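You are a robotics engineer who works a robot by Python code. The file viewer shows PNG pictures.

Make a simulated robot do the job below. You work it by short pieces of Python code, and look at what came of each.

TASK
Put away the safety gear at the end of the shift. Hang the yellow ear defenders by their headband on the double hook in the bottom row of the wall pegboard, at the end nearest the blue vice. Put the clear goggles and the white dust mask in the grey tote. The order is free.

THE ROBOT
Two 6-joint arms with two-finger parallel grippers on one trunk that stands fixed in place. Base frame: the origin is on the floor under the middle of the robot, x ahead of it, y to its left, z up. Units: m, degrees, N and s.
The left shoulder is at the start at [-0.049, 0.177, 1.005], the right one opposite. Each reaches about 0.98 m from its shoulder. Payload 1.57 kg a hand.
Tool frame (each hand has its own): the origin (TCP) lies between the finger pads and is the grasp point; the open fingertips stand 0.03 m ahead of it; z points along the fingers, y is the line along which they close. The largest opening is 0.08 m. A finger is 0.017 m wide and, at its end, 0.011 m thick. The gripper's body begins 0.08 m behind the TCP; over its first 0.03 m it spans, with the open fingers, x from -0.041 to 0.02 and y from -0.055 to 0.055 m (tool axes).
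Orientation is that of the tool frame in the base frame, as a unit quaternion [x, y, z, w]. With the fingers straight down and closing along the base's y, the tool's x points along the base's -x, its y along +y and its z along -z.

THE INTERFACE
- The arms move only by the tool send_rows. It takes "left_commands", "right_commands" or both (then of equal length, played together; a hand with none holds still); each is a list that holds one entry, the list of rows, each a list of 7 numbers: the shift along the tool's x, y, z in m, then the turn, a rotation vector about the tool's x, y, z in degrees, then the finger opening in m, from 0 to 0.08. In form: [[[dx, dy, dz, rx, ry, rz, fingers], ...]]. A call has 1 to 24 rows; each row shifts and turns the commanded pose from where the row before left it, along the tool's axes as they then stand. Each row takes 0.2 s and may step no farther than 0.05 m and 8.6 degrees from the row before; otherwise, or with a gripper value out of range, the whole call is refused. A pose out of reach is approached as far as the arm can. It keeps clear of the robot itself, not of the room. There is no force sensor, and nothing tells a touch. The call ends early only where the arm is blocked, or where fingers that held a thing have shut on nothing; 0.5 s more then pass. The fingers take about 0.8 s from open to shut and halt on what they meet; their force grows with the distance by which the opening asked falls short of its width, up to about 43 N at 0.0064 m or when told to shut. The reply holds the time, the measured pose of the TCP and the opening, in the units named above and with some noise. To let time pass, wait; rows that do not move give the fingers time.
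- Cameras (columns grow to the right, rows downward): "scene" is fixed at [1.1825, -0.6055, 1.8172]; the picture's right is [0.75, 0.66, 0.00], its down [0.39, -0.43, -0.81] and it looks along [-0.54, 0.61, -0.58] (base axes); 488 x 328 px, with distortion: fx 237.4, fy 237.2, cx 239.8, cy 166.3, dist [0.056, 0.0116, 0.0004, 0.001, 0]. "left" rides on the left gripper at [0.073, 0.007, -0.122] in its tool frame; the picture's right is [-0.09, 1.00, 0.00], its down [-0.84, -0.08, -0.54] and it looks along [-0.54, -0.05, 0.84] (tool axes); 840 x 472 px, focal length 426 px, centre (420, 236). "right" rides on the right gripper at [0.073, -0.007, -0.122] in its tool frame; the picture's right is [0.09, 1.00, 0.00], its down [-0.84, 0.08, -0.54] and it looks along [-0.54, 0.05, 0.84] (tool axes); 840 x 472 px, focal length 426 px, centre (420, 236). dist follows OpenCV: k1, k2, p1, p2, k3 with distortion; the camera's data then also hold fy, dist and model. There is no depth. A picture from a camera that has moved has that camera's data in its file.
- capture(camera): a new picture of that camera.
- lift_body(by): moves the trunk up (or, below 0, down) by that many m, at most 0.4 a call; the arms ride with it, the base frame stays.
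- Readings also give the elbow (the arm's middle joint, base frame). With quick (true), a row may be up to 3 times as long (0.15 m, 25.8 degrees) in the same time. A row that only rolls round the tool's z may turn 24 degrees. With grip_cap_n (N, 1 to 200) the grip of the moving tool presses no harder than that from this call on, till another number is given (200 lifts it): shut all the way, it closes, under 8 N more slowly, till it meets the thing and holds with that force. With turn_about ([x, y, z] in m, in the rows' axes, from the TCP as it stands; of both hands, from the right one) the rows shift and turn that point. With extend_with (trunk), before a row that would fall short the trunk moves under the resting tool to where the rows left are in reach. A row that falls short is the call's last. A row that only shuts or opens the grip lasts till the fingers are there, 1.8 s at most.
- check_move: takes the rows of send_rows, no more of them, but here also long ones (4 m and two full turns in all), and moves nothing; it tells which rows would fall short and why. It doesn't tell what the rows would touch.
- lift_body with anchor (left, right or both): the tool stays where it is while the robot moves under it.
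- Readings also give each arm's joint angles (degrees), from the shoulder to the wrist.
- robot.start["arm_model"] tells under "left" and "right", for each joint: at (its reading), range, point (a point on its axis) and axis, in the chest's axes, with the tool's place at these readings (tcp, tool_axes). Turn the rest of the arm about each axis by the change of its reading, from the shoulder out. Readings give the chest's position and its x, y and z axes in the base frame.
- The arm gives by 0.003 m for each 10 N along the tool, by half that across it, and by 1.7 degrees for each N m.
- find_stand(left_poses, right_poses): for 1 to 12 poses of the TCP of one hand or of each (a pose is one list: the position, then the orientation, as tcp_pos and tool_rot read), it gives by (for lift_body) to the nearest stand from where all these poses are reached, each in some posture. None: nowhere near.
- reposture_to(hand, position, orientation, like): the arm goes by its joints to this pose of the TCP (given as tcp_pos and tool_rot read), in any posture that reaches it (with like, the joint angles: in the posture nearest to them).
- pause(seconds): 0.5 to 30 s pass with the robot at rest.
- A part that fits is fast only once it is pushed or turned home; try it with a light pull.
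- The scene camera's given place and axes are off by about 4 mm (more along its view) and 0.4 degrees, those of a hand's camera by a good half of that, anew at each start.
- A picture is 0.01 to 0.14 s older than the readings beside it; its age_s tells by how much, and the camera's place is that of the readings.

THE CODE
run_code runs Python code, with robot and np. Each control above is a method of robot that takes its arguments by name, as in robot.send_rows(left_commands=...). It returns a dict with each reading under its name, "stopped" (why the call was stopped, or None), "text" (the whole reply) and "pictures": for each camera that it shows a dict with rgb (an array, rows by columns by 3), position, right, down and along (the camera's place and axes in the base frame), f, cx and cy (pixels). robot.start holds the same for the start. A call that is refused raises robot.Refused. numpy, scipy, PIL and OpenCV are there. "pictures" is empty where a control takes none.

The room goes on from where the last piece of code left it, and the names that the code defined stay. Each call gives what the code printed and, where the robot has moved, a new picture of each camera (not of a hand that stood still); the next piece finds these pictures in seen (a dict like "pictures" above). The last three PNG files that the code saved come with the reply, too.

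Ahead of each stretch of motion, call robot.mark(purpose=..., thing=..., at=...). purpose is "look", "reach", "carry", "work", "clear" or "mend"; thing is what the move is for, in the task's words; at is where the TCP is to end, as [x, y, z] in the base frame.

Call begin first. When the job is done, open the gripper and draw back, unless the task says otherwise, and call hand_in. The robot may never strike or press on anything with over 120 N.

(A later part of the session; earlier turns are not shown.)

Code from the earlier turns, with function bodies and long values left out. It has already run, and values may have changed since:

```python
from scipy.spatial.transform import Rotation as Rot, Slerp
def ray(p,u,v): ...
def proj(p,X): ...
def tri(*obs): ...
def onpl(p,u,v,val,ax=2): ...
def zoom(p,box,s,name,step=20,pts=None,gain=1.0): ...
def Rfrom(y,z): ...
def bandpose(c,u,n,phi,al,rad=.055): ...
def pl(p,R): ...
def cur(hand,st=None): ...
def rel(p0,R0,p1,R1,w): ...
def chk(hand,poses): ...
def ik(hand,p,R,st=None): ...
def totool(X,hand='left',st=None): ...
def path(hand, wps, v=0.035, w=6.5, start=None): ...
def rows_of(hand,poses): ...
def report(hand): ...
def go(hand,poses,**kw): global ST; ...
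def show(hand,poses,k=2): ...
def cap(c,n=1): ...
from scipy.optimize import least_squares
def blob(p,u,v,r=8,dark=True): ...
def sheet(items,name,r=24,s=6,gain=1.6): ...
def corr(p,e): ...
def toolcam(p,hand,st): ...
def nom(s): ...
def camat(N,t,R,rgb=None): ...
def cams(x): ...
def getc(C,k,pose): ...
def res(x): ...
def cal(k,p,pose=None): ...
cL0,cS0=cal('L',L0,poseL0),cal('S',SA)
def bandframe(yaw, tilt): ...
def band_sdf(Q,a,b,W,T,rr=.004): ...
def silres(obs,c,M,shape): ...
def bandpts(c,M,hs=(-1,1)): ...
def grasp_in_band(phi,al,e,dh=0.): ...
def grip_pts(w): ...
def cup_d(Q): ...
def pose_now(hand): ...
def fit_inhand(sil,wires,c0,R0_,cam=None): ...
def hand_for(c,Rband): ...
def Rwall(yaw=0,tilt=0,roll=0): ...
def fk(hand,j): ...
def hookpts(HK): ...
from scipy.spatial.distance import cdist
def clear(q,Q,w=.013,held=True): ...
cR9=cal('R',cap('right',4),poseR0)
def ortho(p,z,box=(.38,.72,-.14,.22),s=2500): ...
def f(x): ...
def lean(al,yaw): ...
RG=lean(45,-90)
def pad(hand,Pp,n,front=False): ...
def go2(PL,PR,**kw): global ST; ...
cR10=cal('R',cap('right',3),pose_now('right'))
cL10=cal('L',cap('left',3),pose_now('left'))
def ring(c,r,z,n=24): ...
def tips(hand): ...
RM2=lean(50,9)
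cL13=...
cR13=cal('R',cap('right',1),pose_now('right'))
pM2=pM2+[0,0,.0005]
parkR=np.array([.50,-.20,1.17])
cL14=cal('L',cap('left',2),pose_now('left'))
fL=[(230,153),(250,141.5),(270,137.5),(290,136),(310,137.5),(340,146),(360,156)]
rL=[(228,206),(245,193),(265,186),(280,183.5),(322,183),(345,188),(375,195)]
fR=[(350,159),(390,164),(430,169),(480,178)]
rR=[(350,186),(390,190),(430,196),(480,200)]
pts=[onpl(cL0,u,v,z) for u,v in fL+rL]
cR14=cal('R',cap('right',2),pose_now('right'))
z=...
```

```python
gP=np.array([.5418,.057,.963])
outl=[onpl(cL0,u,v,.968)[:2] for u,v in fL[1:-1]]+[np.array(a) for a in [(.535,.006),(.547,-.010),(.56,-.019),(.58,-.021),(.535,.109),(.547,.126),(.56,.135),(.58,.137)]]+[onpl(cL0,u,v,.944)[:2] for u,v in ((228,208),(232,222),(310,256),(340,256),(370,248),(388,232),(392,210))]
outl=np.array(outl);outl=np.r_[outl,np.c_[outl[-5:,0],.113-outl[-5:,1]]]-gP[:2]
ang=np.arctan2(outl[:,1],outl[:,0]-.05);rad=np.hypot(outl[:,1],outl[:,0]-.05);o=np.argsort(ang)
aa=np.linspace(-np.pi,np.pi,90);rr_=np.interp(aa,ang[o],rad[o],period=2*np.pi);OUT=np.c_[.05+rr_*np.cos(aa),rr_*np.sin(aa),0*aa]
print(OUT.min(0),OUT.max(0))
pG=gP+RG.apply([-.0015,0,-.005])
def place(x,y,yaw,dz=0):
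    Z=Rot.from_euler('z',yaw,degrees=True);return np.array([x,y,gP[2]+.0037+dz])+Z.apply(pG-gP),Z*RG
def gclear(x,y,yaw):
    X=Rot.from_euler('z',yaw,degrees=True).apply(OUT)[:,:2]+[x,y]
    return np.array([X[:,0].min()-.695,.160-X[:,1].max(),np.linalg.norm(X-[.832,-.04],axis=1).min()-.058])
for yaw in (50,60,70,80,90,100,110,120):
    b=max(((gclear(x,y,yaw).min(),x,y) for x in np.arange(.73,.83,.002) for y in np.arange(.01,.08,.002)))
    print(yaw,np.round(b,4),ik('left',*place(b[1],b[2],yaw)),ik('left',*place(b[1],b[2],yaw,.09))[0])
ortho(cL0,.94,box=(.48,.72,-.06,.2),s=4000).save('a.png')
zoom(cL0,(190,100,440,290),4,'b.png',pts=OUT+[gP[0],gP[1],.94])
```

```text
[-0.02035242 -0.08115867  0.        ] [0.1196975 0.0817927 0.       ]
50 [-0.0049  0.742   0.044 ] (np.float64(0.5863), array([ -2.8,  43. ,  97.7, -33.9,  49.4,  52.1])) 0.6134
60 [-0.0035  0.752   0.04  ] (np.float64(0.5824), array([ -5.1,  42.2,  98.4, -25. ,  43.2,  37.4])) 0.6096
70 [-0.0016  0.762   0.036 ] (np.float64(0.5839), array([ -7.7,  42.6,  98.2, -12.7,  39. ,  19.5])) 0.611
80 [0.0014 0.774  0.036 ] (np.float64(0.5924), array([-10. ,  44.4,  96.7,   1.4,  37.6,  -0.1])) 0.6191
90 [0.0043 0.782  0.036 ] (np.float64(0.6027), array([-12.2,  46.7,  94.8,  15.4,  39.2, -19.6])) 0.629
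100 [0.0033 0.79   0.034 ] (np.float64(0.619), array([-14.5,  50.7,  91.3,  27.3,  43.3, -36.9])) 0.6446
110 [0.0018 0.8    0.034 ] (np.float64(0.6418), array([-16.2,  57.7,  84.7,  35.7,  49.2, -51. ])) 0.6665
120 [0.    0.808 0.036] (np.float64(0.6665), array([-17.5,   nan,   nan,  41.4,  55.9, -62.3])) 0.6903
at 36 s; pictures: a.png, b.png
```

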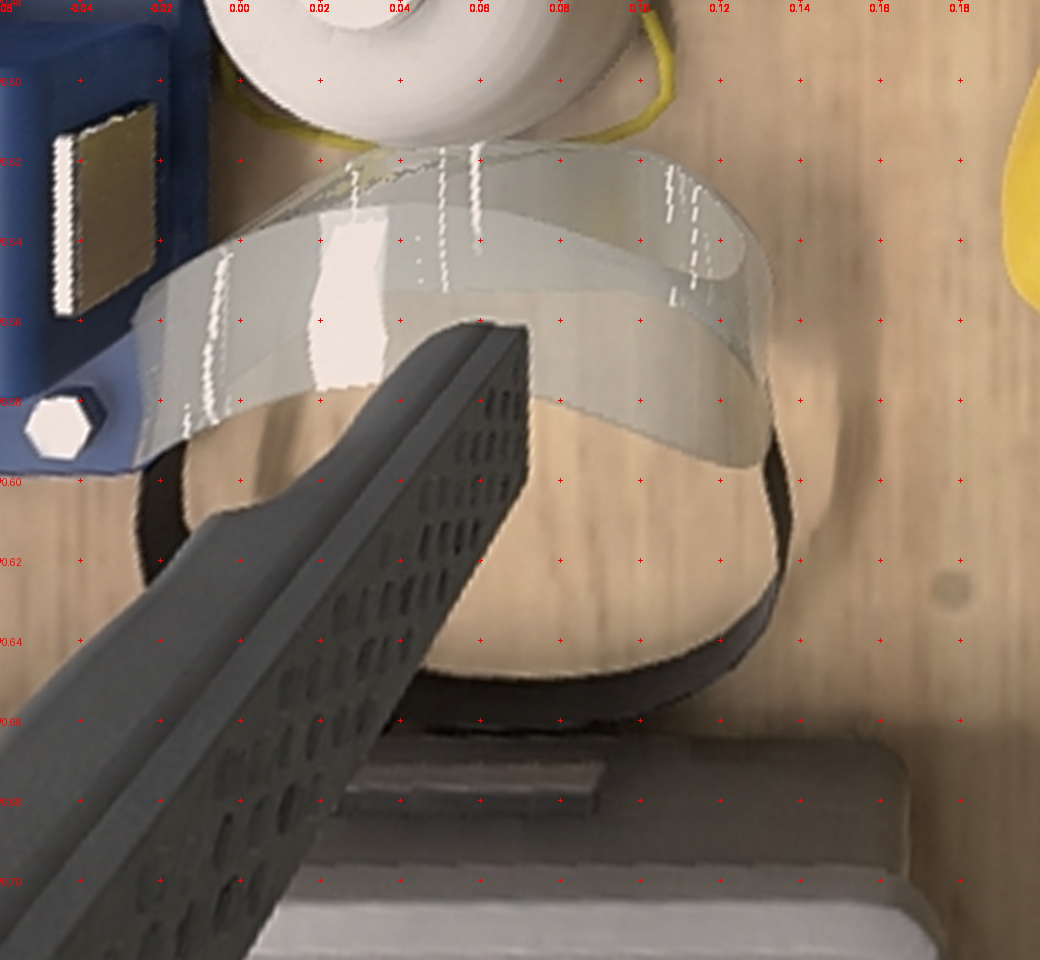

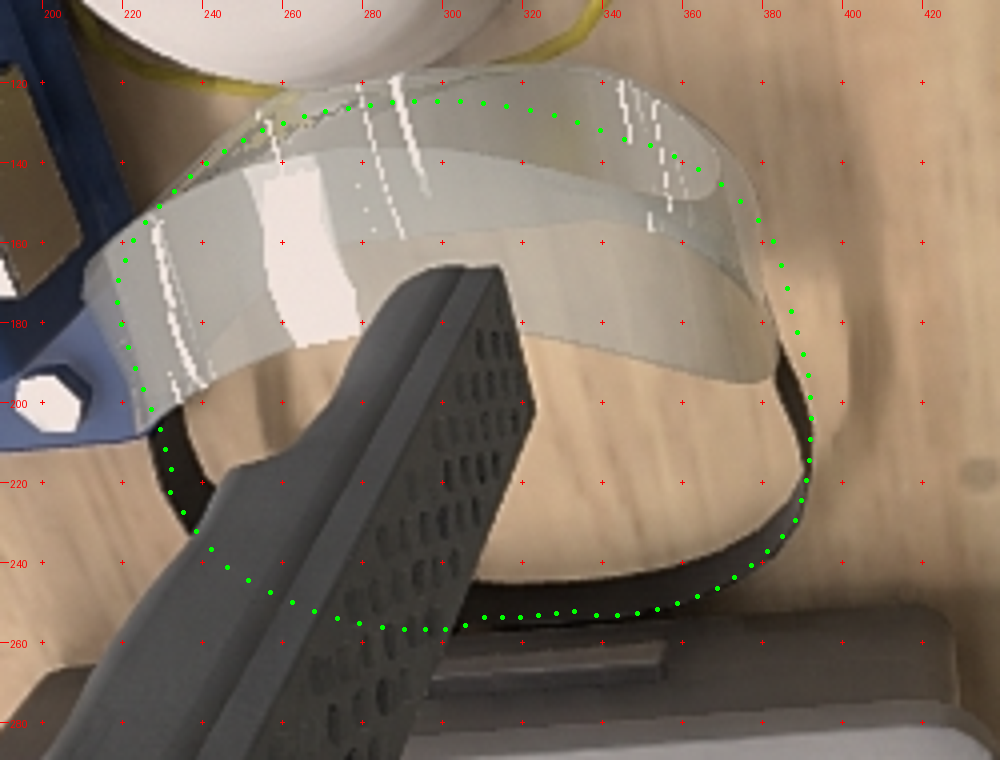

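```python
parkR=np.array([.56,-.19,1.14]);RparkR=lean(36,36)
robot.mark(purpose='clear',thing='white dust mask',at=parkR.round(3).tolist())
PR=path('right',[(pM2+[-.02,-.003,.035],RM2,.062),(np.array([.71,-.09,1.095]),lean(46,17),.075),(parkR,RparkR,.08)],v=.038)
show('right',PR)
r=robot.check_move(right_commands=[rows_of('right',PR)])['text'];print(r)
if 'every row' in r and go('right',PR):
    robot.mark(purpose='reach',thing='clear goggles',at=pG.round(3).tolist())
    preG=pG+[0,.022,.04]
    PL=path('left',[(preG,RG,.07)],v=.03);show('left',PL)
    go('left',PL)
    cL15=cal('L',cap('left',2),pose_now('left'));cR15=cal('R',cap('right',2),pose_now('right'))
    pts=[onpl(cL0,u,v,.969) for u,v in fL+rL]
    zoom(cL15,(220,0,720,260),2.5,'a.png',pts=pts,gain=1.2)
    zoom(cR15,(480,20,840,260),3.3,'b.png',pts=pts+tips('left'))
```

```text
[ 0.812 -0.039  0.999] 0.621 [ 9.4 49.8 89.4 -1.9 32.6  0.9]
[ 0.771 -0.053  1.051] 0.5981 [ 8.5 38.8 88.9  1.4 33.3 -3.3]
[ 0.717 -0.086  1.091] 0.573 [  4.6  28.   87.6  13.3  37.6 -19.1]
[ 0.657 -0.123  1.118] 0.549 [ -0.5  18.7  86.2  22.8  44.2 -34.4]
[ 0.597 -0.164  1.136] 0.5334 [ -6.8  11.8  84.1  29.2  53.6 -48.9]
[ 0.56 -0.19  1.14] 0.5255 [-11.1   8.8  83.3  31.3  60.  -57.1]
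[ 0.56 -0.19  1.14] 0.5255 [-11.1   8.8  83.3  31.3  60.  -57.1]
every row is in reach
right t 39.0 tcp [ 0.5594 -0.1899  1.14  ] err mm [-0.6  0.1  0. ] rot err [-0.23  0.05  0.06] w 0.0778 j [10.9, 8.8, 0.0, 83.3, 31.1, 59.8, -57.0] chest [-0.0778, 0.0001, 1.0087] stopped None
[0.548 0.2   1.089] 0.5802 [ 17.8  29.9  86.8 -45.   97.4 107.8]
[0.545 0.158 1.059] 0.5564 [ 13.7  28.   93.1 -45.3  94.4 104.9]
[0.543 0.11  1.027] 0.5339 [  9.   27.3  99.4 -45.5  91.1 101.6]
[0.542 0.081 1.008] 0.5227 [  6.1  27.5 102.8 -45.5  89.   99.6]
[0.542 0.081 1.008] 0.5227 [  6.1  27.5 102.8 -45.5  89.   99.6]
left t 40.9 tcp [0.5412 0.0799 1.0093] err mm [-0.6 -1.6  1.7] rot err [ 0.21  0.22 -0.09] w 0.0706 j [5.9, 27.5, 0.0, 102.5, 45.2, 89.0, -99.4] chest [-0.0778, 0.0002, 1.0087] stopped None
at 41 s; pictures: scene, right, left, a.png, b.png
```

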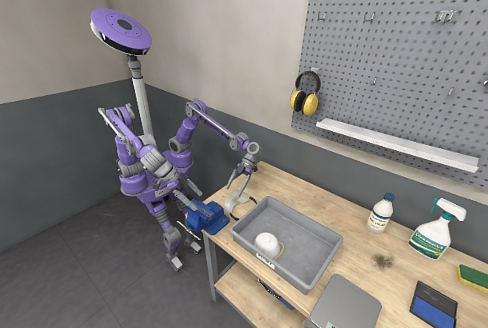

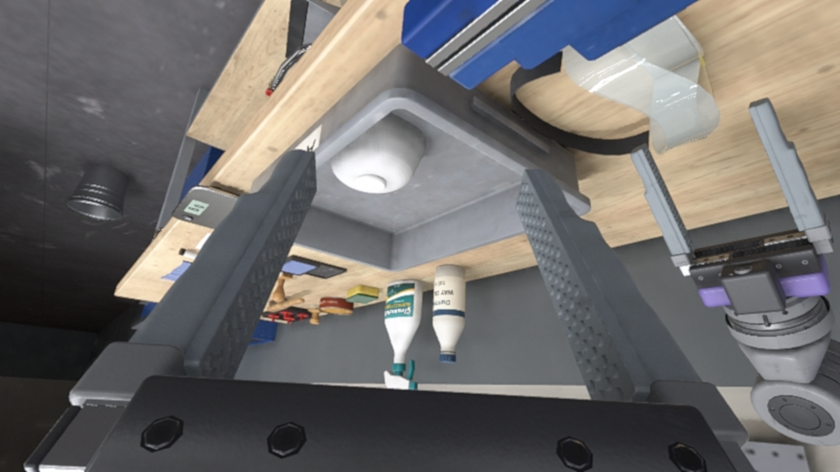

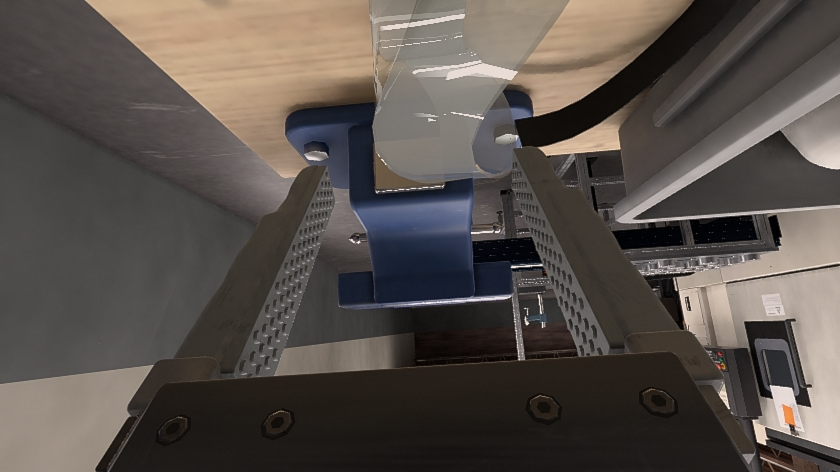

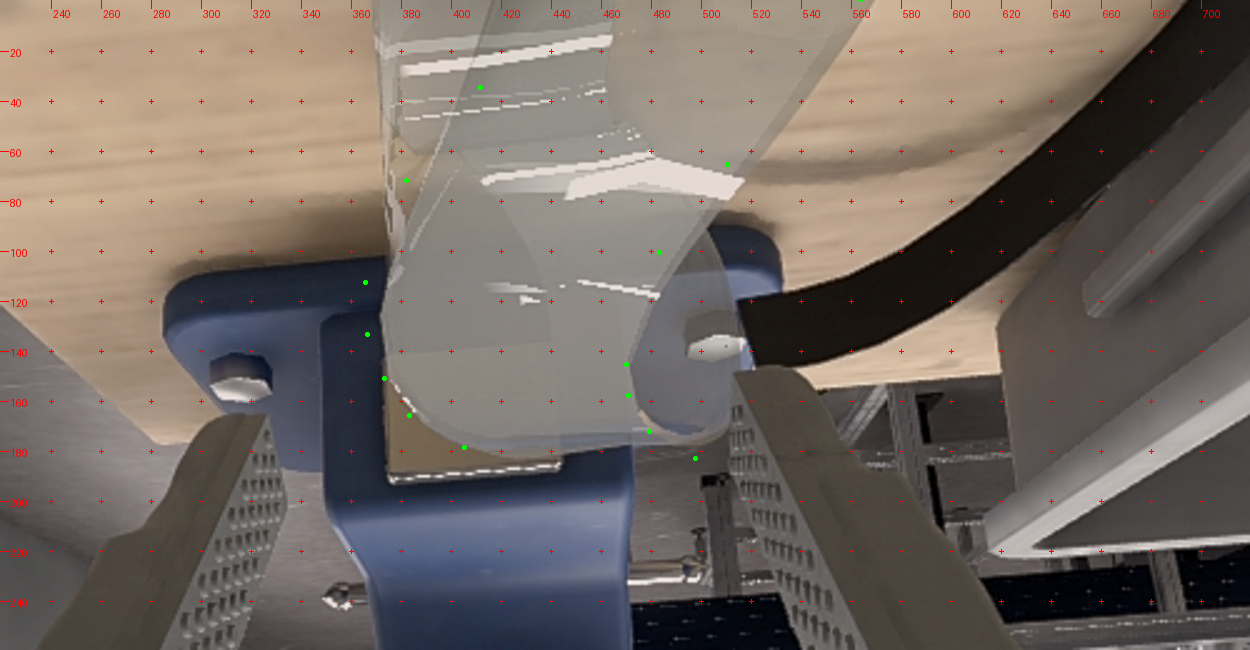

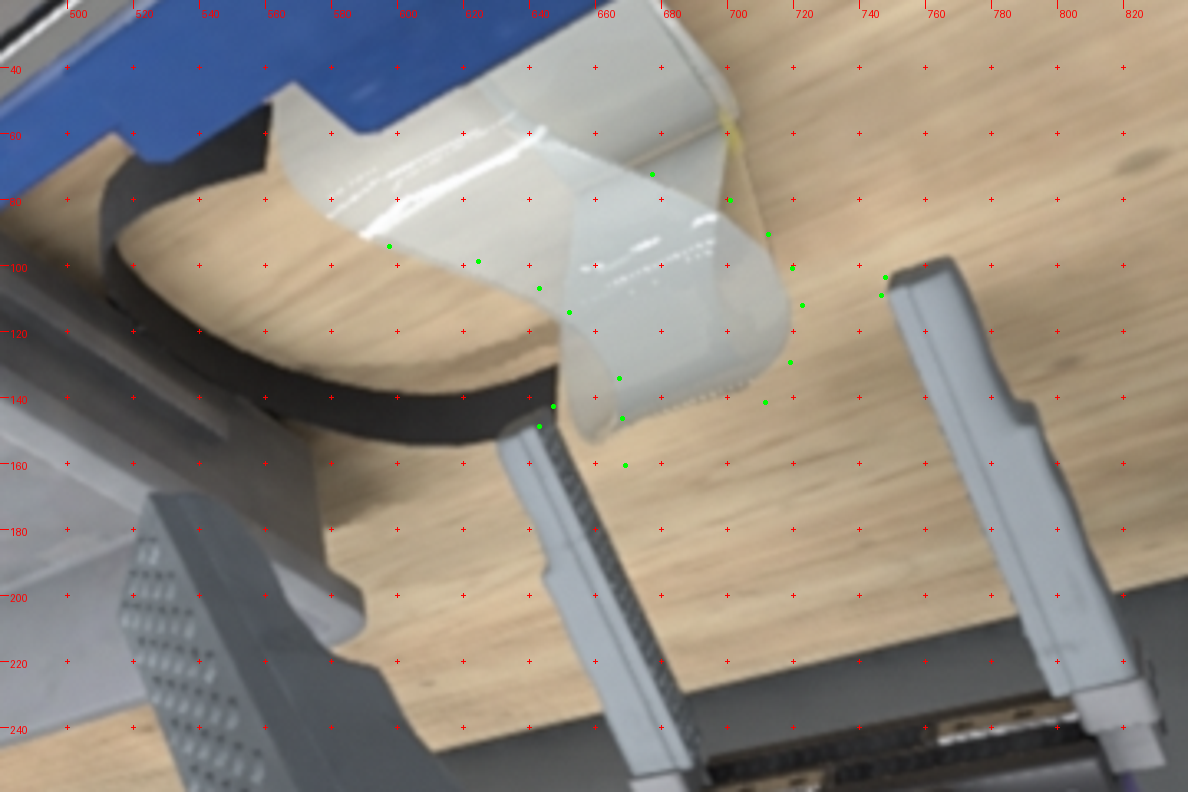

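```python
gP=np.array([.5428,.056,.962]);pG=gP+RG.apply([-.0015,0,-.005]);OUT=OUT+[-.001,.001,0]
robot.mark(purpose='reach',thing='clear goggles',at=pG.round(3).tolist())
go('left',path('left',[(pG,RG,.066)],v=.02)+[(pG,RG,0.)],grip_cap_n=14)
cL16=cal('L',cap('left',2),pose_now('left'));cR16=cal('R',cap('right',2),pose_now('right'))
zoom(cR16,(480,0,840,240),3.3,'b.png')
```

```text
left t 44.0 tcp [0.5417 0.0588 0.9657] err mm [-1.1  0.3 -0.9] rot err [ 0.03 -0.11 -0.04] w 0.0484 j [3.8, 30.0, 0.0, 109.1, 45.5, 87.4, -98.1] chest [-0.0778, 0.0002, 1.0087] stopped None
at 44 s; pictures: scene, left, b.png
```

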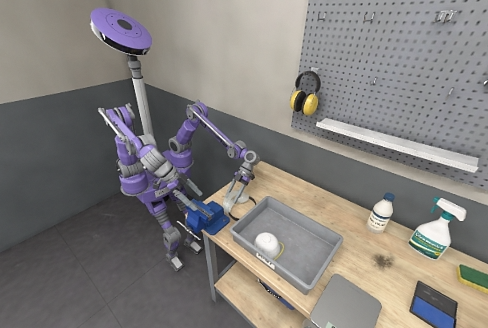

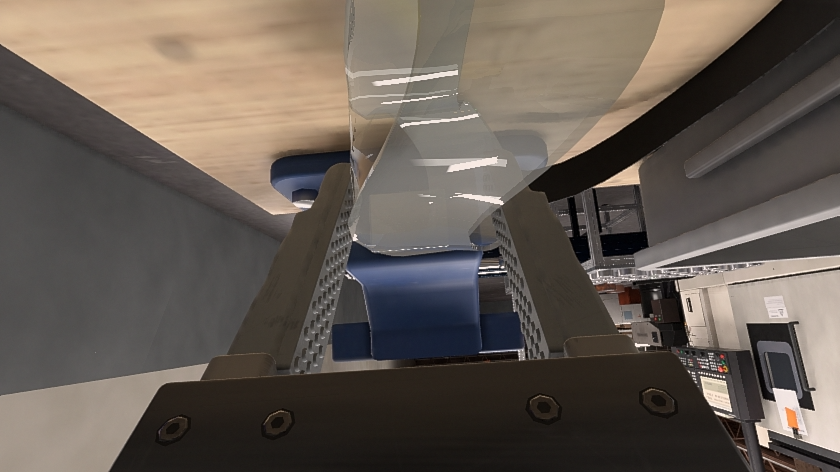

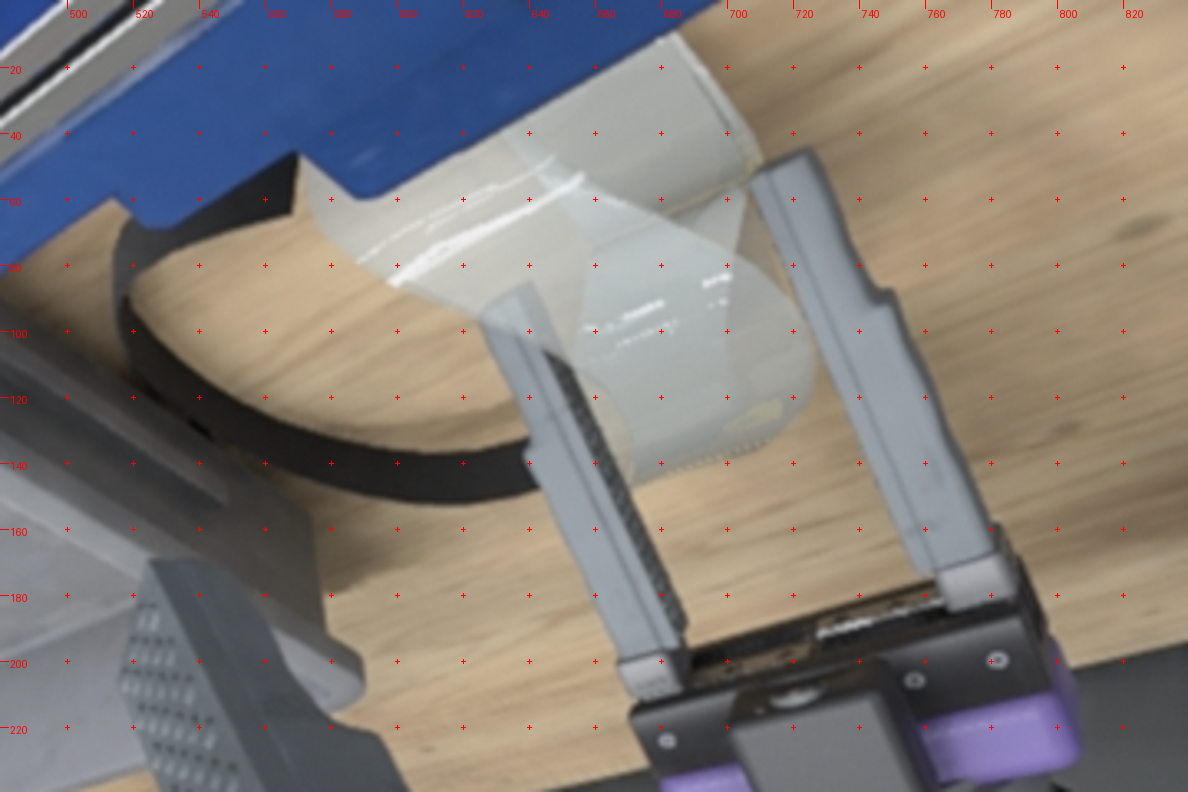

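```python
pG2,RG2=place(.783,.039,90)
robot.mark(purpose='carry',thing='clear goggles',at=pG2.round(3).tolist())
go('left',path('left',[(pG+[0,.003,.06],RG,0)],v=.022))
cL17=cal('L',cap('left',2),pose_now('left'));cR17=cal('R',cap('right',2),pose_now('right'));cS17=cal('S',cap('scene',3))
def gpts(dz=(-.018,),sh=np.array([-.0035,0,0])):
    t,R=pose_now('left');Z=R*RG.inv();return np.concatenate([t+Z.apply(OUT+sh+gP-pG+[0,0,d]) for d in dz])
zoom(cR17,(480,20,840,280),3.3,'b.png',pts=gpts())
zoom(cS17,(200,160,280,230),12,'a.png',pts=gpts(),step=10)
```

```text
left t 45.4 tcp [0.5426 0.0625 1.0276] err mm [-0.2  1.   1. ] rot err [-0.    0.01 -0.18] w 0.0483 j [4.2, 26.3, 0.0, 99.9, 45.4, 87.7, -98.4] chest [-0.0778, 0.0002, 1.0087] stopped None
at 45 s; pictures: scene, left, b.png, a.png
```

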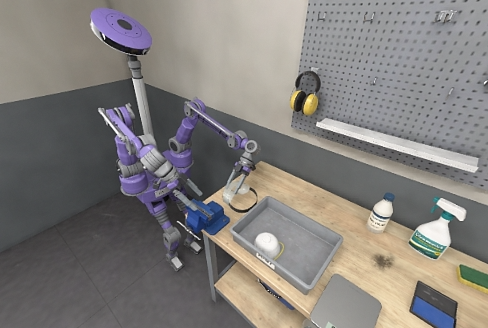

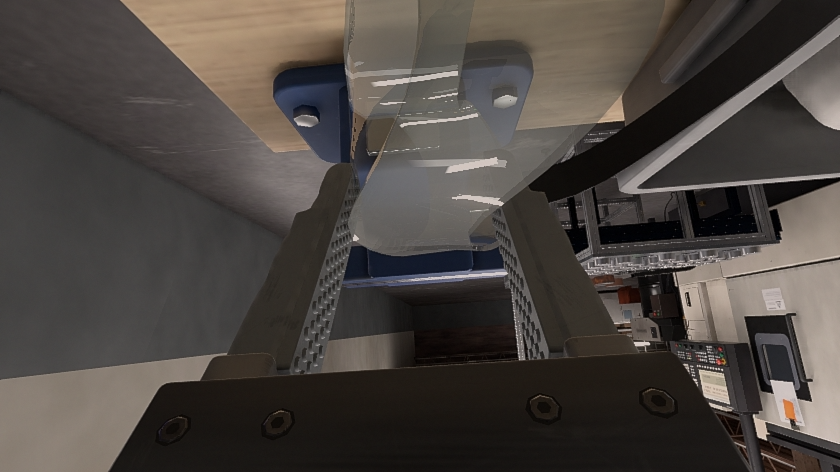

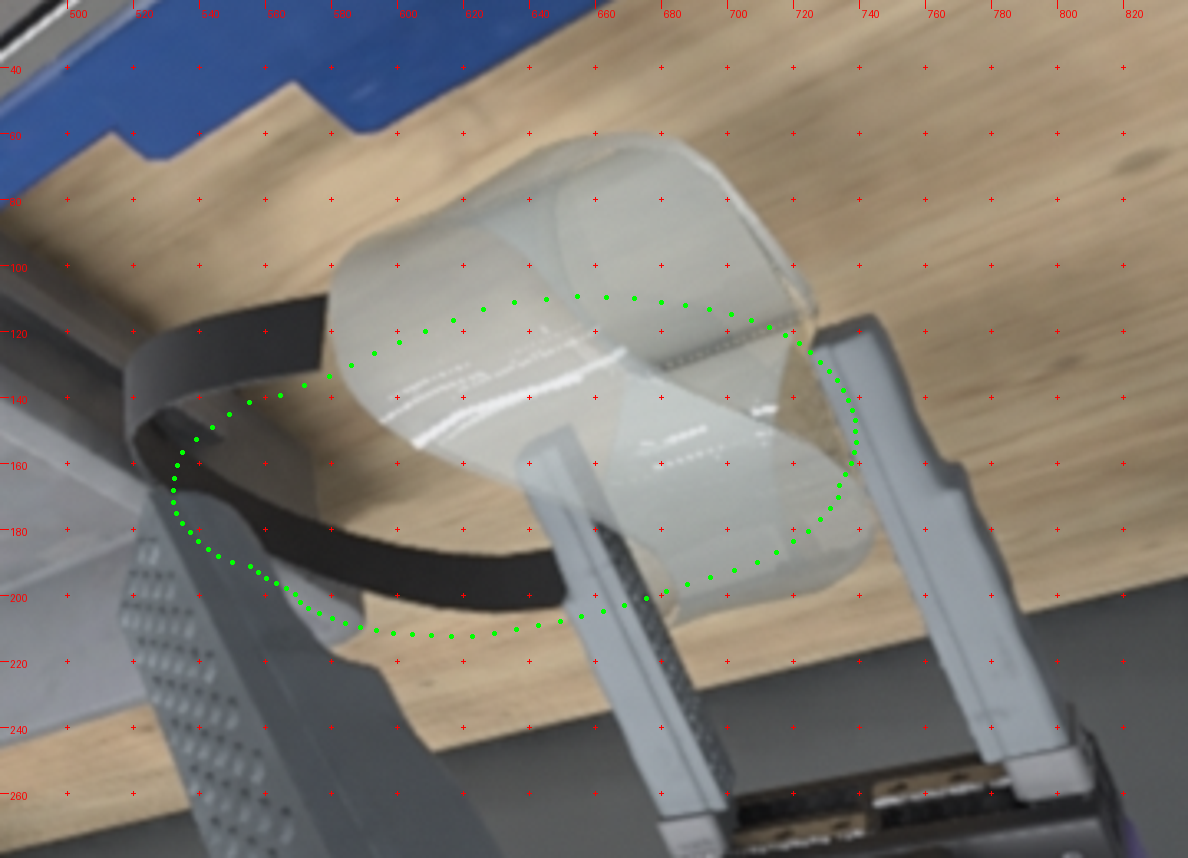

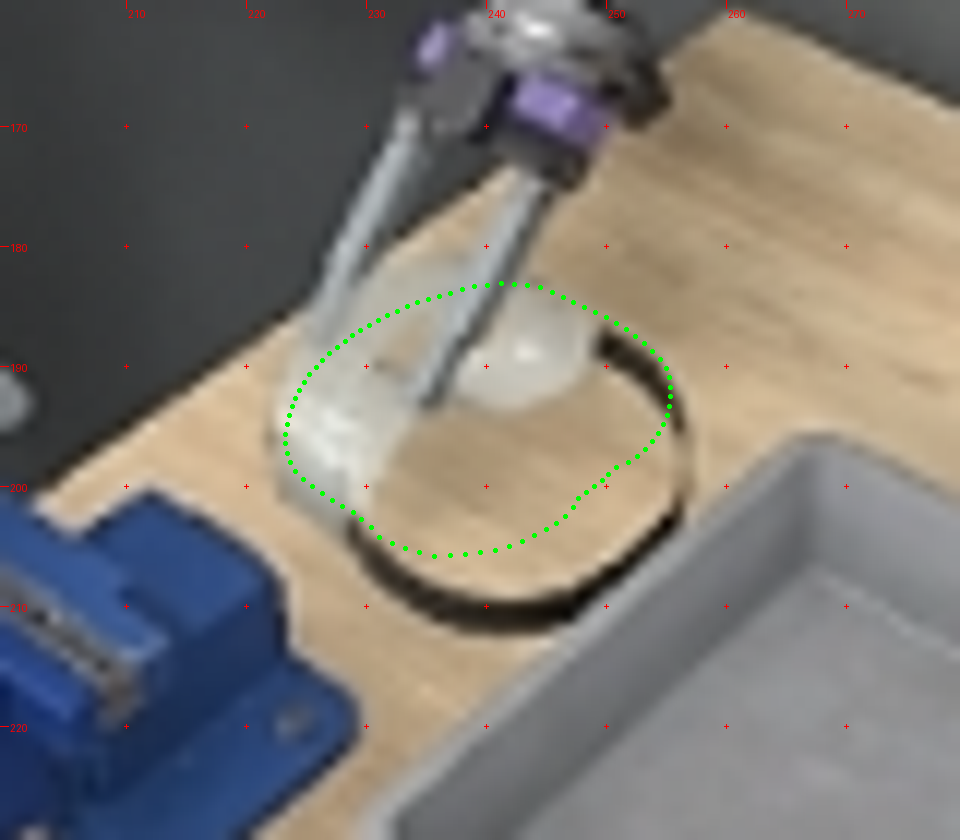

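```python
TH=np.linspace(0,np.pi,300)
def strap(x,top=1):
    x0,yc,L_,W_,z0,dr,px,py,yaw,hw,pz=x[:11]
    a=L_*np.sin(TH)**px;b=W_*np.sign(np.cos(TH))*abs(np.cos(TH))**py
    return np.c_[x0+a*np.cos(yaw)-b*np.sin(yaw),yc+b*np.cos(yaw)+a*np.sin(yaw),z0-dr*(a/L_+1e-6)**pz+top*hw]
def cd(p,X,uv): return cdist(np.array(uv,float),proj(p,X)).min(1)
def f(x):
    T_,B_,M_=strap(x,1),strap(x,-1),strap(x,0);sh=np.array([x[11],x[12],.0605])
    r=list(cd(cS17,M_+sh,[(229,203.5),(233,208.5),(241,210.8),(248,209),(252,206),(256,201.5),(256.8,197),(254.3,191.5),(250,188)])/.4)
    r+=list(cd(cR17,T_+sh,[(576,131),(550,137),(528,143),(519,153),(560,187),(590,198),(630,205),(650,203)])/1.5)
    r+=list(cd(cR17,B_+sh,[(578,109),(550,114),(525,122),(560,172),(590,182),(625,188),(646,186)])/1.5)
    r+=list(cd(cL0,T_,[(228,208),(232,222),(310,256.5),(340,255.5),(370,246),(388,230),(392,210)])/1.5)
    r+=list(cd(cL0,B_,[(235,202),(240,218),(310,245),(340,244.5),(365,239),(383,228)])/1.5)
    r+=list(cd(cR15,T_,[(560,70),(530,80),(520,117),(560,144),(590,152),(615,154.5)])/1.5)
    r+=list(cd(cR15,B_,[(561,51),(525,105),(550,125),(580,136),(610,139),(648,130)])/1.5)
    r+=list((proj(cR17,T_[-1]+sh)-[576,131])/2)+list((proj(cS17,M_[0]+sh)-[249.5,188])/.5)
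    return np.array(r)
ss=least_squares(f,[.592,.057,.09,.078,.935,.02,.9,.6,0.001,.009,1,-.003,.002],x_scale=[.001]*6+[.05,.05,.02,.001,.1,.001,.001],diff_step=1e-3)
print(ss.x.round(4),ss.cost,ss.fun.round(1))
STR=np.r_[strap(ss.x,1)[::6],strap(ss.x,-1)[::6]]+[ss.x[11],ss.x[12]-.003,0]-gP
print(STR.min(0),STR.max(0))
t,R=pose_now('left')
zoom(cS17,(200,160,280,230),12,'a.png',pts=t+STR+gP-pG,step=10)
```

```text
[ 0.5959  0.0565  0.0801  0.0798  0.9346  0.0241  0.6975  0.7032 -0.0266
  0.0097  1.2048 -0.0042  0.0014] 26.555456024200964 [ 2.3  0.9  0.9  0.3  0.2  0.1  0.6  1.4  0.5  0.9  0.2  0.8  0.2  0.3
  0.3  0.9  0.5  1.2  1.1  2.2  0.3  0.3  1.   0.4  1.9  0.5  0.2  0.6
  1.5  0.6  1.   0.7  2.   0.9  0.4  1.3  1.6  0.8  0.7  1.2  0.7  0.2
  0.9  1.5  0.5  1.   0.5  0.8  1.7  1.5 -0.6  0.2 -0.3]
[ 0.05099564 -0.08110106 -0.06119375] [ 0.129172    0.07858636 -0.01762308]
at 45 s; pictures: a.png
```

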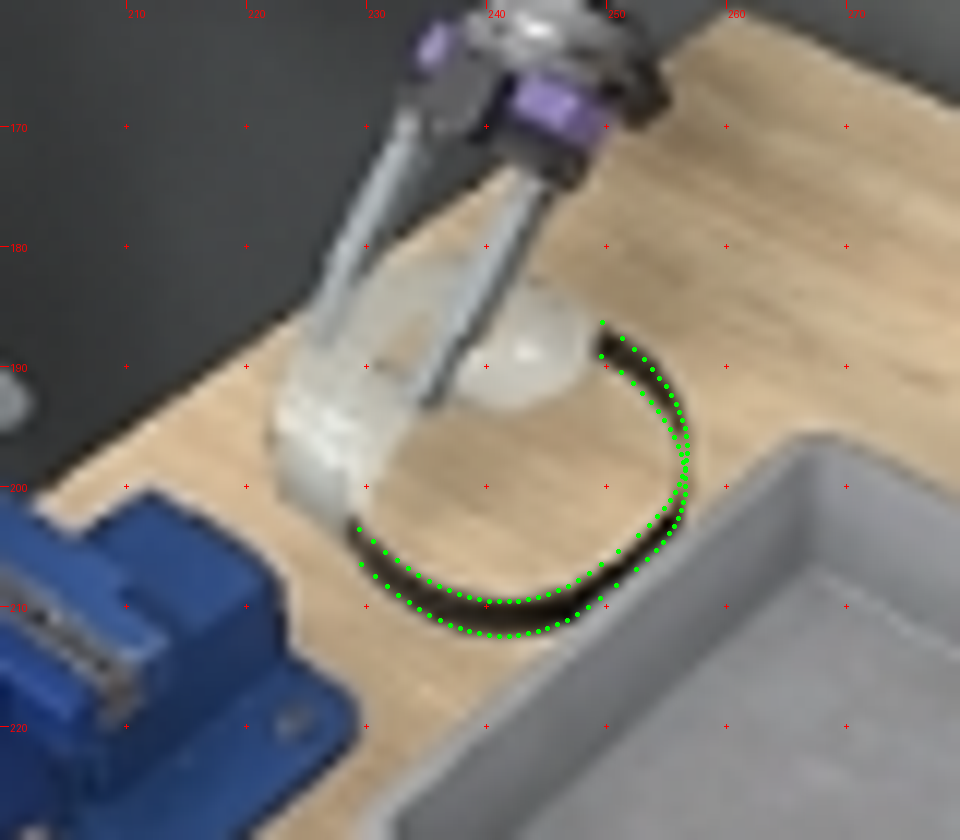

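```python
def dome_f(Q,a,b,h,p,q):
    r=np.hypot(Q[...,0]/a,Q[...,1]/b);z=np.clip(Q[...,2],0,None)/h
    F=(r**p+z**q)**(1/max(p,q))-1
    return np.maximum(F*.057,-Q[...,2])
def domeres(obs,c,yaw,shape):
    r=[];Zi=Rot.from_euler('z',-yaw)
    for p,uvs in obs:
        for u,v in uvs:
            o,d=ray(p,u,v);t0=(c-o)@d;X=o+np.outer(t0+np.linspace(-.1,.1,600),d);r.append(dome_f(Zi.apply(X-c),*shape).min()*1000)
    return r
ob1=[(cL0,[(193,5),(184,45),(196,85),(225,110),(310,2),(326,35),(329,60),(320,95)]),
     (cR9,[(562,175),(572,142),(600,120),(635,114),(670,123),(688,150),(690,185),(672,212),(630,230),(585,215)]),
     (cL10,[(250,35),(256,16),(275,3),(256,70),(266,98),(285,117),(375,110),(386,88),(370,13)])]
ob2=[(cL14,[(654,88),(670,60),(700,44),(730,34),(770,30),(800,50),(796,85),(785,105),(660,108),(680,130)])]
def f(x):
    return np.array(domeres(ob1,np.r_[x[0:2],.9],x[2],x[3:8])+domeres(ob2,np.r_[x[8:10],.9037],x[2]-.05,x[3:8])+[(x[5]-.0555)/.0005])
sd=least_squares(f,[.465,.037,.1,.06,.057,.055,2.5,2.5,.83,-.04],x_scale=[.001,.001,.1,.001,.001,.001,.2,.2,.001,.001],diff_step=1e-3)
print(sd.x.round(4),sd.fun.round(1))
a,b,h,p_,q_=sd.x[3:8]
DOME=np.array([[a*(1-z**q_)**(1/p_)*np.cos(t),b*(1-z**q_)**(1/p_)*np.sin(t),h*z] for z in np.linspace(0,.99,28) for t in np.linspace(0,2*np.pi,180)])
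DOME=Rot.from_euler('z',sd.x[2]-.05).apply(DOME)+np.r_[sd.x[8:10],.9037]
from scipy.spatial import cKDTree
KD=cKDTree(DOME)
tt_=np.linspace(0,2*np.pi,80);fy_=.079*np.sign(np.cos(tt_))*abs(np.cos(tt_))**.55;fz_=.035*np.sign(np.sin(tt_))*abs(np.sin(tt_))**.55
FR=np.concatenate([np.c_[.5228+5.2*fy_**2+d,.0565+fy_,.9345+fz_] for d in (0,.02,.04)])
zoom(cL0,(190,100,440,290),4,'b.png',pts=FR[np.r_[0:80,160:240]])
GOG=np.r_[FR+[ss.x[11],-.0016,0]-gP,STR]
def gclear(x,y,yaw,dz=0):
    X=Rot.from_euler('z',yaw,degrees=True).apply(GOG)+[x,y,gP[2]+.0037+dz]
    d=KD.query(X)[0]*np.sign(dome_f(Rot.from_euler('z',.05-sd.x[2]).apply(X-np.r_[sd.x[8:10],.9]),*sd.x[3:8]))
    return np.array([X[:,0].min()-.695,.160-X[:,1].max(),d.min()])
for yaw in range(-10,140,10):
    X=Rot.from_euler('z',yaw,degrees=True).apply(GOG);x=.695+.003-X[:,0].min();y=.160-.003-X[:,1].max()
    print(yaw,round(x,4),round(y,4),gclear(x,y,yaw).round(4),ik('left',*place(x,y,yaw)),ik('left',*place(x,y,yaw,.085))[0])
zoom(cR17,(290,70,610,290),3.5,'a.png',pts=DOME[::23])
```

```text
code49:4: RuntimeWarning: divide by zero encountered in power
  F=(r**p+z**q)**(1/max(p,q))-1
[ 0.4668  0.0382 -0.1016  0.2429  0.2442  0.0555 15.0286  0.      0.8311
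 -0.0381] [0. 0. 0. 0. 0. 0. 0. 0. 0. 0. 0. 0. 0. 0. 0. 0. 0. 0. 0. 0. 0. 0. 0. 0.
 0. 0. 0. 0. 0. 0. 0. 0. 0. 0. 0. 0. 0. 0.]
-10 0.7233 0.0817 [0.003  0.003  0.0102] (np.float64(0.7147), array([  4.5,   nan,   nan, -44. ,  94.8, 105.6])) 0.7354
0 0.7217 0.0784 [0.003  0.003  0.0174] (np.float64(0.6862), array([  4.6,   nan,   nan, -45.5,  87.9,  98.5])) 0.7077
10 0.7231 0.068 [0.003  0.003  0.0185] (np.float64(0.6598), array([  3.7,  69.4,  72.2, -46. ,  80.3,  90.9])) 0.6822
20 0.7263 0.0568 [0.003  0.003  0.0185] (np.float64(0.636), array([  2.3,  55.5,  86.5, -45.3,  72.3,  82.8])) 0.6592
30 0.7323 0.0466 [0.003  0.003  0.0178] (np.float64(0.6169), array([  0.6,  50. ,  91.6, -43.3,  64.1,  73.7])) 0.6408
40 0.7417 0.0381 [0.003  0.003  0.0116] (np.float64(0.6044), array([ -1.5,  47. ,  94.4, -39.4,  56.1,  63.4])) 0.6287
50 0.7524 0.0317 [0.003  0.003  0.0024] (np.float64(0.5968), array([ -3.8,  45.3,  95.9, -33.2,  48.8,  51. ])) 0.6215
60 0.7613 0.0276 [0.003  0.003  0.0054] (np.float64(0.5924), array([ -6.2,  44.4,  96.8, -24. ,  42.8,  36. ])) 0.6172
70 0.7684 0.0259 [0.003  0.003  0.0111] (np.float64(0.5911), array([ -8.5,  44.2,  97. , -11.8,  38.9,  18.2])) 0.616
80 0.7733 0.0263 [0.003  0.003  0.0176] (np.float64(0.5931), array([-10.8,  44.6,  96.7,   2.5,  37.6,  -1.5])) 0.6179
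90 0.7766 0.0278 [0.003  0.003  0.0239] (np.float64(0.599), array([-13. ,  46. ,  95.7,  16.3,  39.4, -20.8])) 0.6235
100 0.787 0.0267 [0.003  0.003  0.0231] (np.float64(0.6176), array([-15.1,  50.4,  91.8,  27.9,  43.6, -37.8])) 0.6414
110 0.7982 0.0259 [0.003  0.003  0.0201] (np.float64(0.642), array([-16.9,  57.9,  84.8,  36.2,  49.6, -51.7])) 0.6649
120 0.8084 0.027 [0.003  0.003  0.0176] (np.float64(0.6693), array([-18.2,   nan,   nan,  41.7,  56.3, -62.9])) 0.6913
130 0.8169 0.0303 [0.003  0.003  0.0143] (np.float64(0.6978), array([-19. ,   nan,   nan,  45.2,  63.4, -72.2])) 0.7189
at 45 s; pictures: b.png, a.png
```

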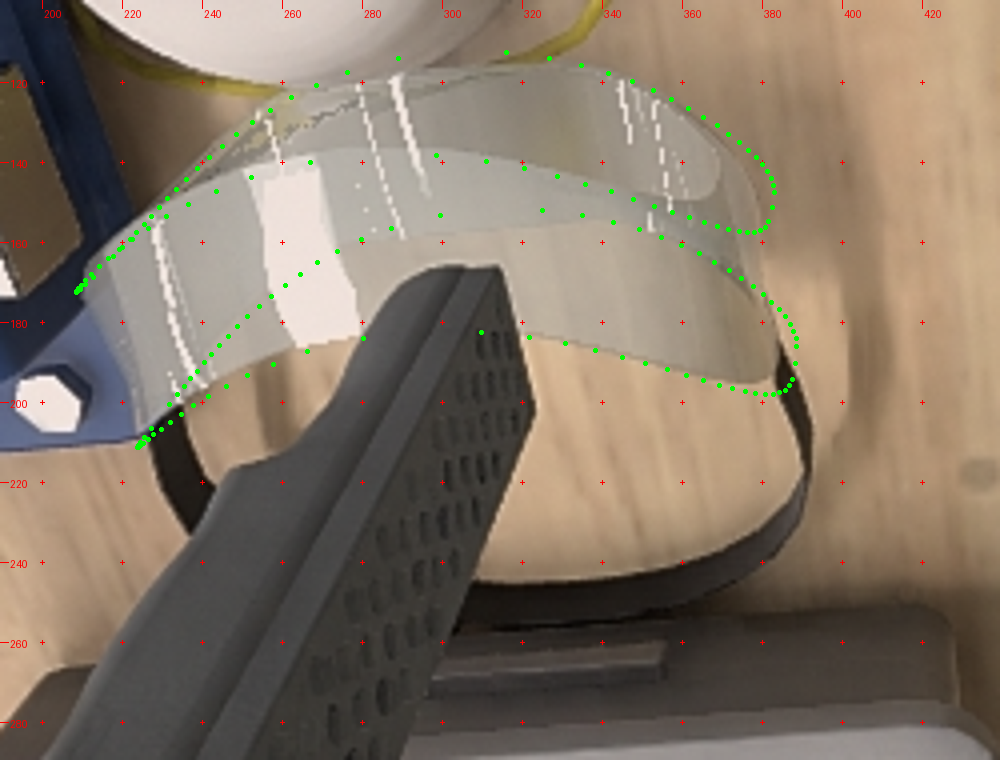

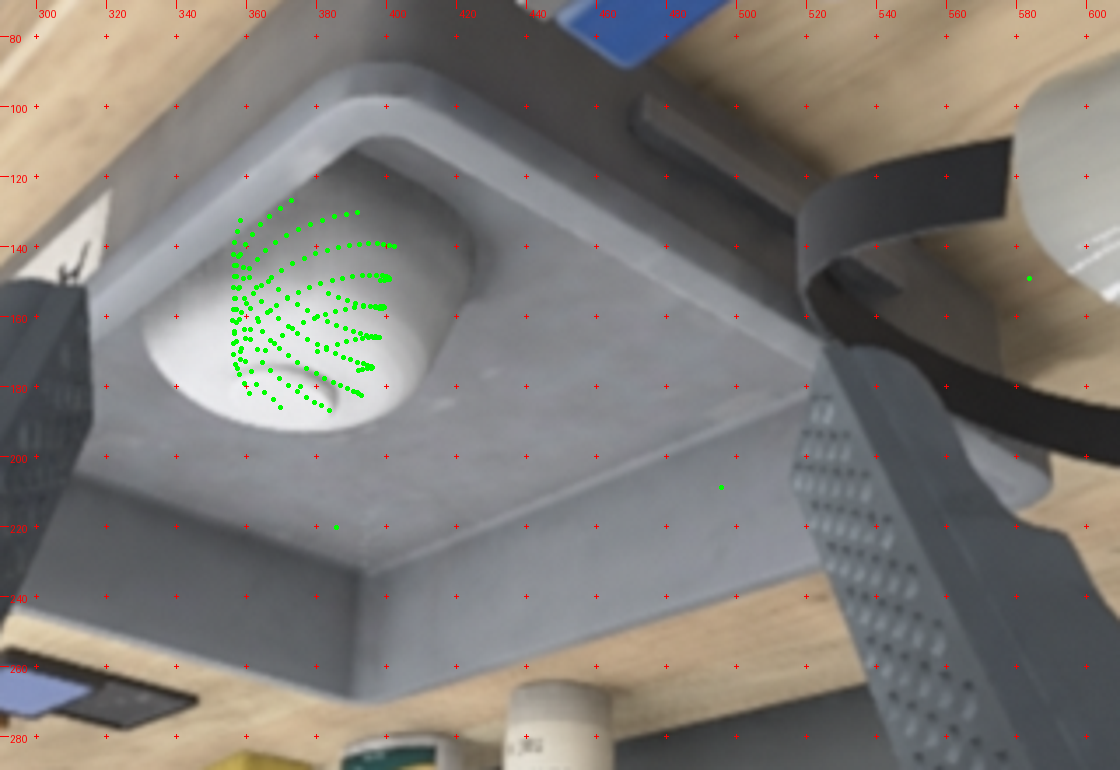

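```python
def prof(z,k,q): return (1-k*z)*np.clip(1-z**q,0,None)**(1/q)
def dome_f(Q,a,b,h,k,q):
    z=np.clip(Q[...,2],0,None)/h;r=np.hypot(Q[...,0]/a,Q[...,1]/b)/(1-k*np.clip(z,0,1.5))
    return np.maximum(((r**q+z**q)**(1/q)-1)*.055,-Q[...,2])
ob2=ob2[:1]+[(cR17,[(331,163),(340,179),(360,190),(380,193),(400,188),(413,174),(424,146),(415,125)])]
sd=least_squares(f,[.465,.037,.1,.06,.057,.055,.15,3.5,.83,-.04],x_scale=[.001,.001,.1,.001,.001,.001,.05,.2,.001,.001],diff_step=1e-3,
   bounds=([.45,.02,-1,.05,.05,.05,0,2,.81,-.06],[.48,.05,1,.07,.07,.06,.4,8,.85,-.02]))
print(sd.x.round(4),sd.fun.round(1))
a,b,h,k_,q_=sd.x[3:8]
DOME=np.array([[a*prof(z,k_,q_)*np.cos(t),b*prof(z,k_,q_)*np.sin(t),h*z] for z in np.linspace(0,.99,40) for t in np.linspace(0,2*np.pi,240)])
DOME=Rot.from_euler('z',sd.x[2]-.05).apply(DOME)+np.r_[sd.x[8:10],.9037];KD=cKDTree(DOME)
tt_=np.linspace(0,2*np.pi,240);rr_=(abs(np.cos(tt_))**3.5+abs(np.sin(tt_))**3.5)**(-1/3.5);fy_=.077*rr_*np.cos(tt_);fz_=.035*rr_*np.sin(tt_)
FR=np.concatenate([np.c_[.5235+5.4*fy_**2+d,.055+fy_,.9345+fz_] for d in (0,.01,.02,.03,.04)])
GOG=np.r_[FR+[ss.x[11],-.0016,0]-gP,STR]
for yaw in range(10,120,10):
    X=Rot.from_euler('z',yaw,degrees=True).apply(GOG);x=.695+.003-X[:,0].min();y=.160-.003-X[:,1].max()
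    print(yaw,round(x,4),round(y,4),gclear(x,y,yaw).round(4),ik('left',*place(x,y,yaw)),ik('left',*place(x,y,yaw,.085))[0])
zoom(cR17,(290,70,610,290),3.5,'a.png',pts=DOME[::47])
```

```text
[ 0.4669  0.038  -0.1639  0.0584  0.0602  0.0556  0.2079  4.6993  0.8347
 -0.0409] [ 1.3 -0.2  1.3  0.3  1.9 -0.1 -1.  -0.1 -0.7  1.   0.3 -1.7  0.1  0.5
 -0.  -0.   0.9  0.  -0.8  0.5  0.4 -0.6  0.1 -0.4 -0.6 -0.3  0.5 -1.2
  2.5  1.6  0.5 -1.4 -0.5 -0.3  0.2  0.2 -1.2 -0.6  0.3  0.3  0.7  0.1
 -1.2 -0.6 -0.5  0.2]
10 0.7221 0.068 [ 0.003   0.003  -0.0073] (np.float64(0.6588), array([  3.7,  67.5,  74.3, -46. ,  80.3,  90.9])) 0.6812
20 0.7249 0.0568 [ 0.003   0.003  -0.0064] (np.float64(0.6347), array([  2.3,  55. ,  86.9, -45.3,  72.3,  82.8])) 0.6579
30 0.7304 0.0466 [ 0.003   0.003  -0.0063] (np.float64(0.6151), array([  0.6,  49.5,  92.1, -43.3,  64.1,  73.7])) 0.6391
40 0.7393 0.0381 [ 0.003   0.003  -0.0109] (np.float64(0.602), array([ -1.5,  46.4,  94.9, -39.4,  56.1,  63.3])) 0.6264
50 0.7495 0.0317 [ 0.003   0.003  -0.0197] (np.float64(0.5941), array([ -3.8,  44.7,  96.4, -33.2,  48.8,  51. ])) 0.6188
60 0.7582 0.0276 [ 0.003   0.003  -0.0201] (np.float64(0.5893), array([ -6.2,  43.8,  97.3, -24. ,  42.8,  36. ])) 0.6143
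70 0.765 0.0259 [ 0.003   0.003  -0.0151] (np.float64(0.5879), array([ -8.6,  43.5,  97.6, -11.7,  38.8,  18.1])) 0.6129
80 0.7698 0.0263 [ 0.003   0.003  -0.0087] (np.float64(0.5898), array([-10.9,  44. ,  97.3,   2.5,  37.6,  -1.6])) 0.6147
90 0.7766 0.0278 [ 0.003   0.003  -0.0038] (np.float64(0.599), array([-13. ,  46. ,  95.7,  16.3,  39.4, -20.8])) 0.6235
100 0.787 0.0267 [ 0.003   0.003  -0.0046] (np.float64(0.6176), array([-15.1,  50.4,  91.8,  27.9,  43.6, -37.8])) 0.6414
110 0.7982 0.0259 [ 0.003   0.003  -0.0075] (np.float64(0.642), array([-16.9,  57.9,  84.8,  36.2,  49.6, -51.7])) 0.6649
at 45 s; pictures: a.png
```

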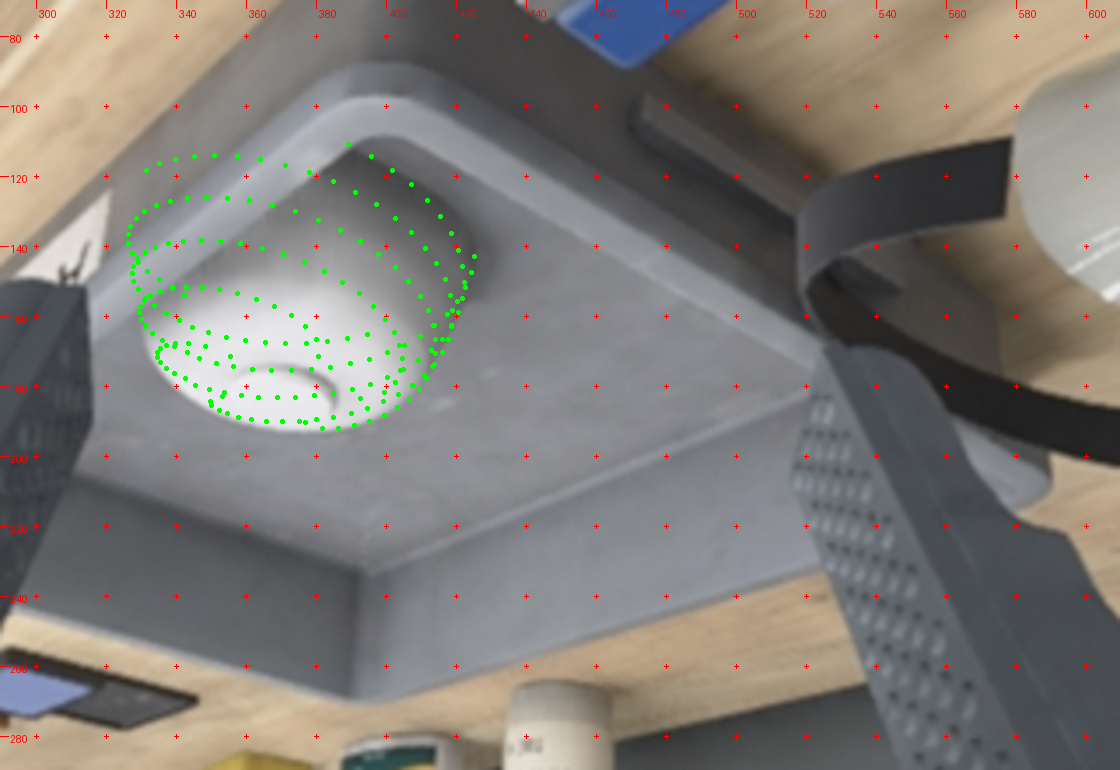

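```python
pG2,RG2=place(.779,.029,92)
robot.mark(purpose='carry',thing='clear goggles',at=pG2.round(3).tolist())
PG=path('left',[(*place(.555,.058,6,.092),0),(*place(.67,.042,52,.103),0),(*place(.775,.023,89,.094),0),(*place(.786,.020,92,.078),0)],v=.03,w=6.5)
show('left',PG)
r=robot.check_move(left_commands=[rows_of('left',PG)])['text'];print(len(PG),r)
def gpts():
    t,R=pose_now('left');Z=R*RG.inv();return t+Z.apply(np.r_[GOG[0:240:6],GOG[960:1200:6],STR[::2]]+gP-pG)
if 'every row' in r:
    go('left',PG)
    cL18=cal('L',cap('left',2),pose_now('left'));cR18=cal('R',cap('right',2),pose_now('right'));cS18=cal('S',cap('scene',3))
    rim=[[.692,y,.971] for y in np.arange(-.1,.16,.02)]+[[x,.162,.971] for x in np.arange(.7,1.0,.02)]
    zoom(cR18,(290,70,610,330),3.5,'a.png',pts=np.r_[gpts(),rim])
    zoom(cS18,(220,170,320,270),11,'b.png',pts=np.r_[gpts(),rim],step=10)
```

```text
[0.546 0.061 1.038] 0.5316 [  4.1  25.5  98.3 -45.6  86.6  97.2]
[0.566 0.059 1.065] 0.5373 [  3.6  23.4  94.4 -46.   79.5  90.1]
[0.595 0.055 1.07 ] 0.5356 [  2.2  22.5  94.  -44.9  69.7  80. ]
[0.625 0.051 1.072] 0.5376 [ -0.   22.6  93.6 -41.5  59.7  68.2]
[0.658 0.045 1.073] 0.5457 [ -2.9  24.   92.6 -34.6  50.2  53.6]
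[0.692 0.039 1.073] 0.5608 [ -6.2  27.1  90.8 -23.1  42.4  34.7]
[0.726 0.033 1.071] 0.583 [-9.5 32.1 88.  -6.7 38.1 11.2]
[0.762 0.025 1.066] 0.6155 [-12.7  40.4  82.8  11.6  38.4 -14. ]
[0.784 0.02  1.048] 0.6326 [-14.1  47.3  80.4  19.7  40.3 -25.4]
[0.784 0.02  1.048] 0.6326 [-14.1  47.3  80.4  19.7  40.3 -25.4]
17 every row is in reach
left t 49.3 tcp [0.7828 0.0207 1.0475] err mm [-0.7  0.8 -0.8] rot err [-0.02  0.08 -0.15] w 0.0481 j [-14.1, 47.3, 0.0, 80.3, -19.5, 40.3, 25.2] chest [-0.0777, 0.0002, 1.0088] stopped None
at 49 s; pictures: scene, left, a.png, b.png
```

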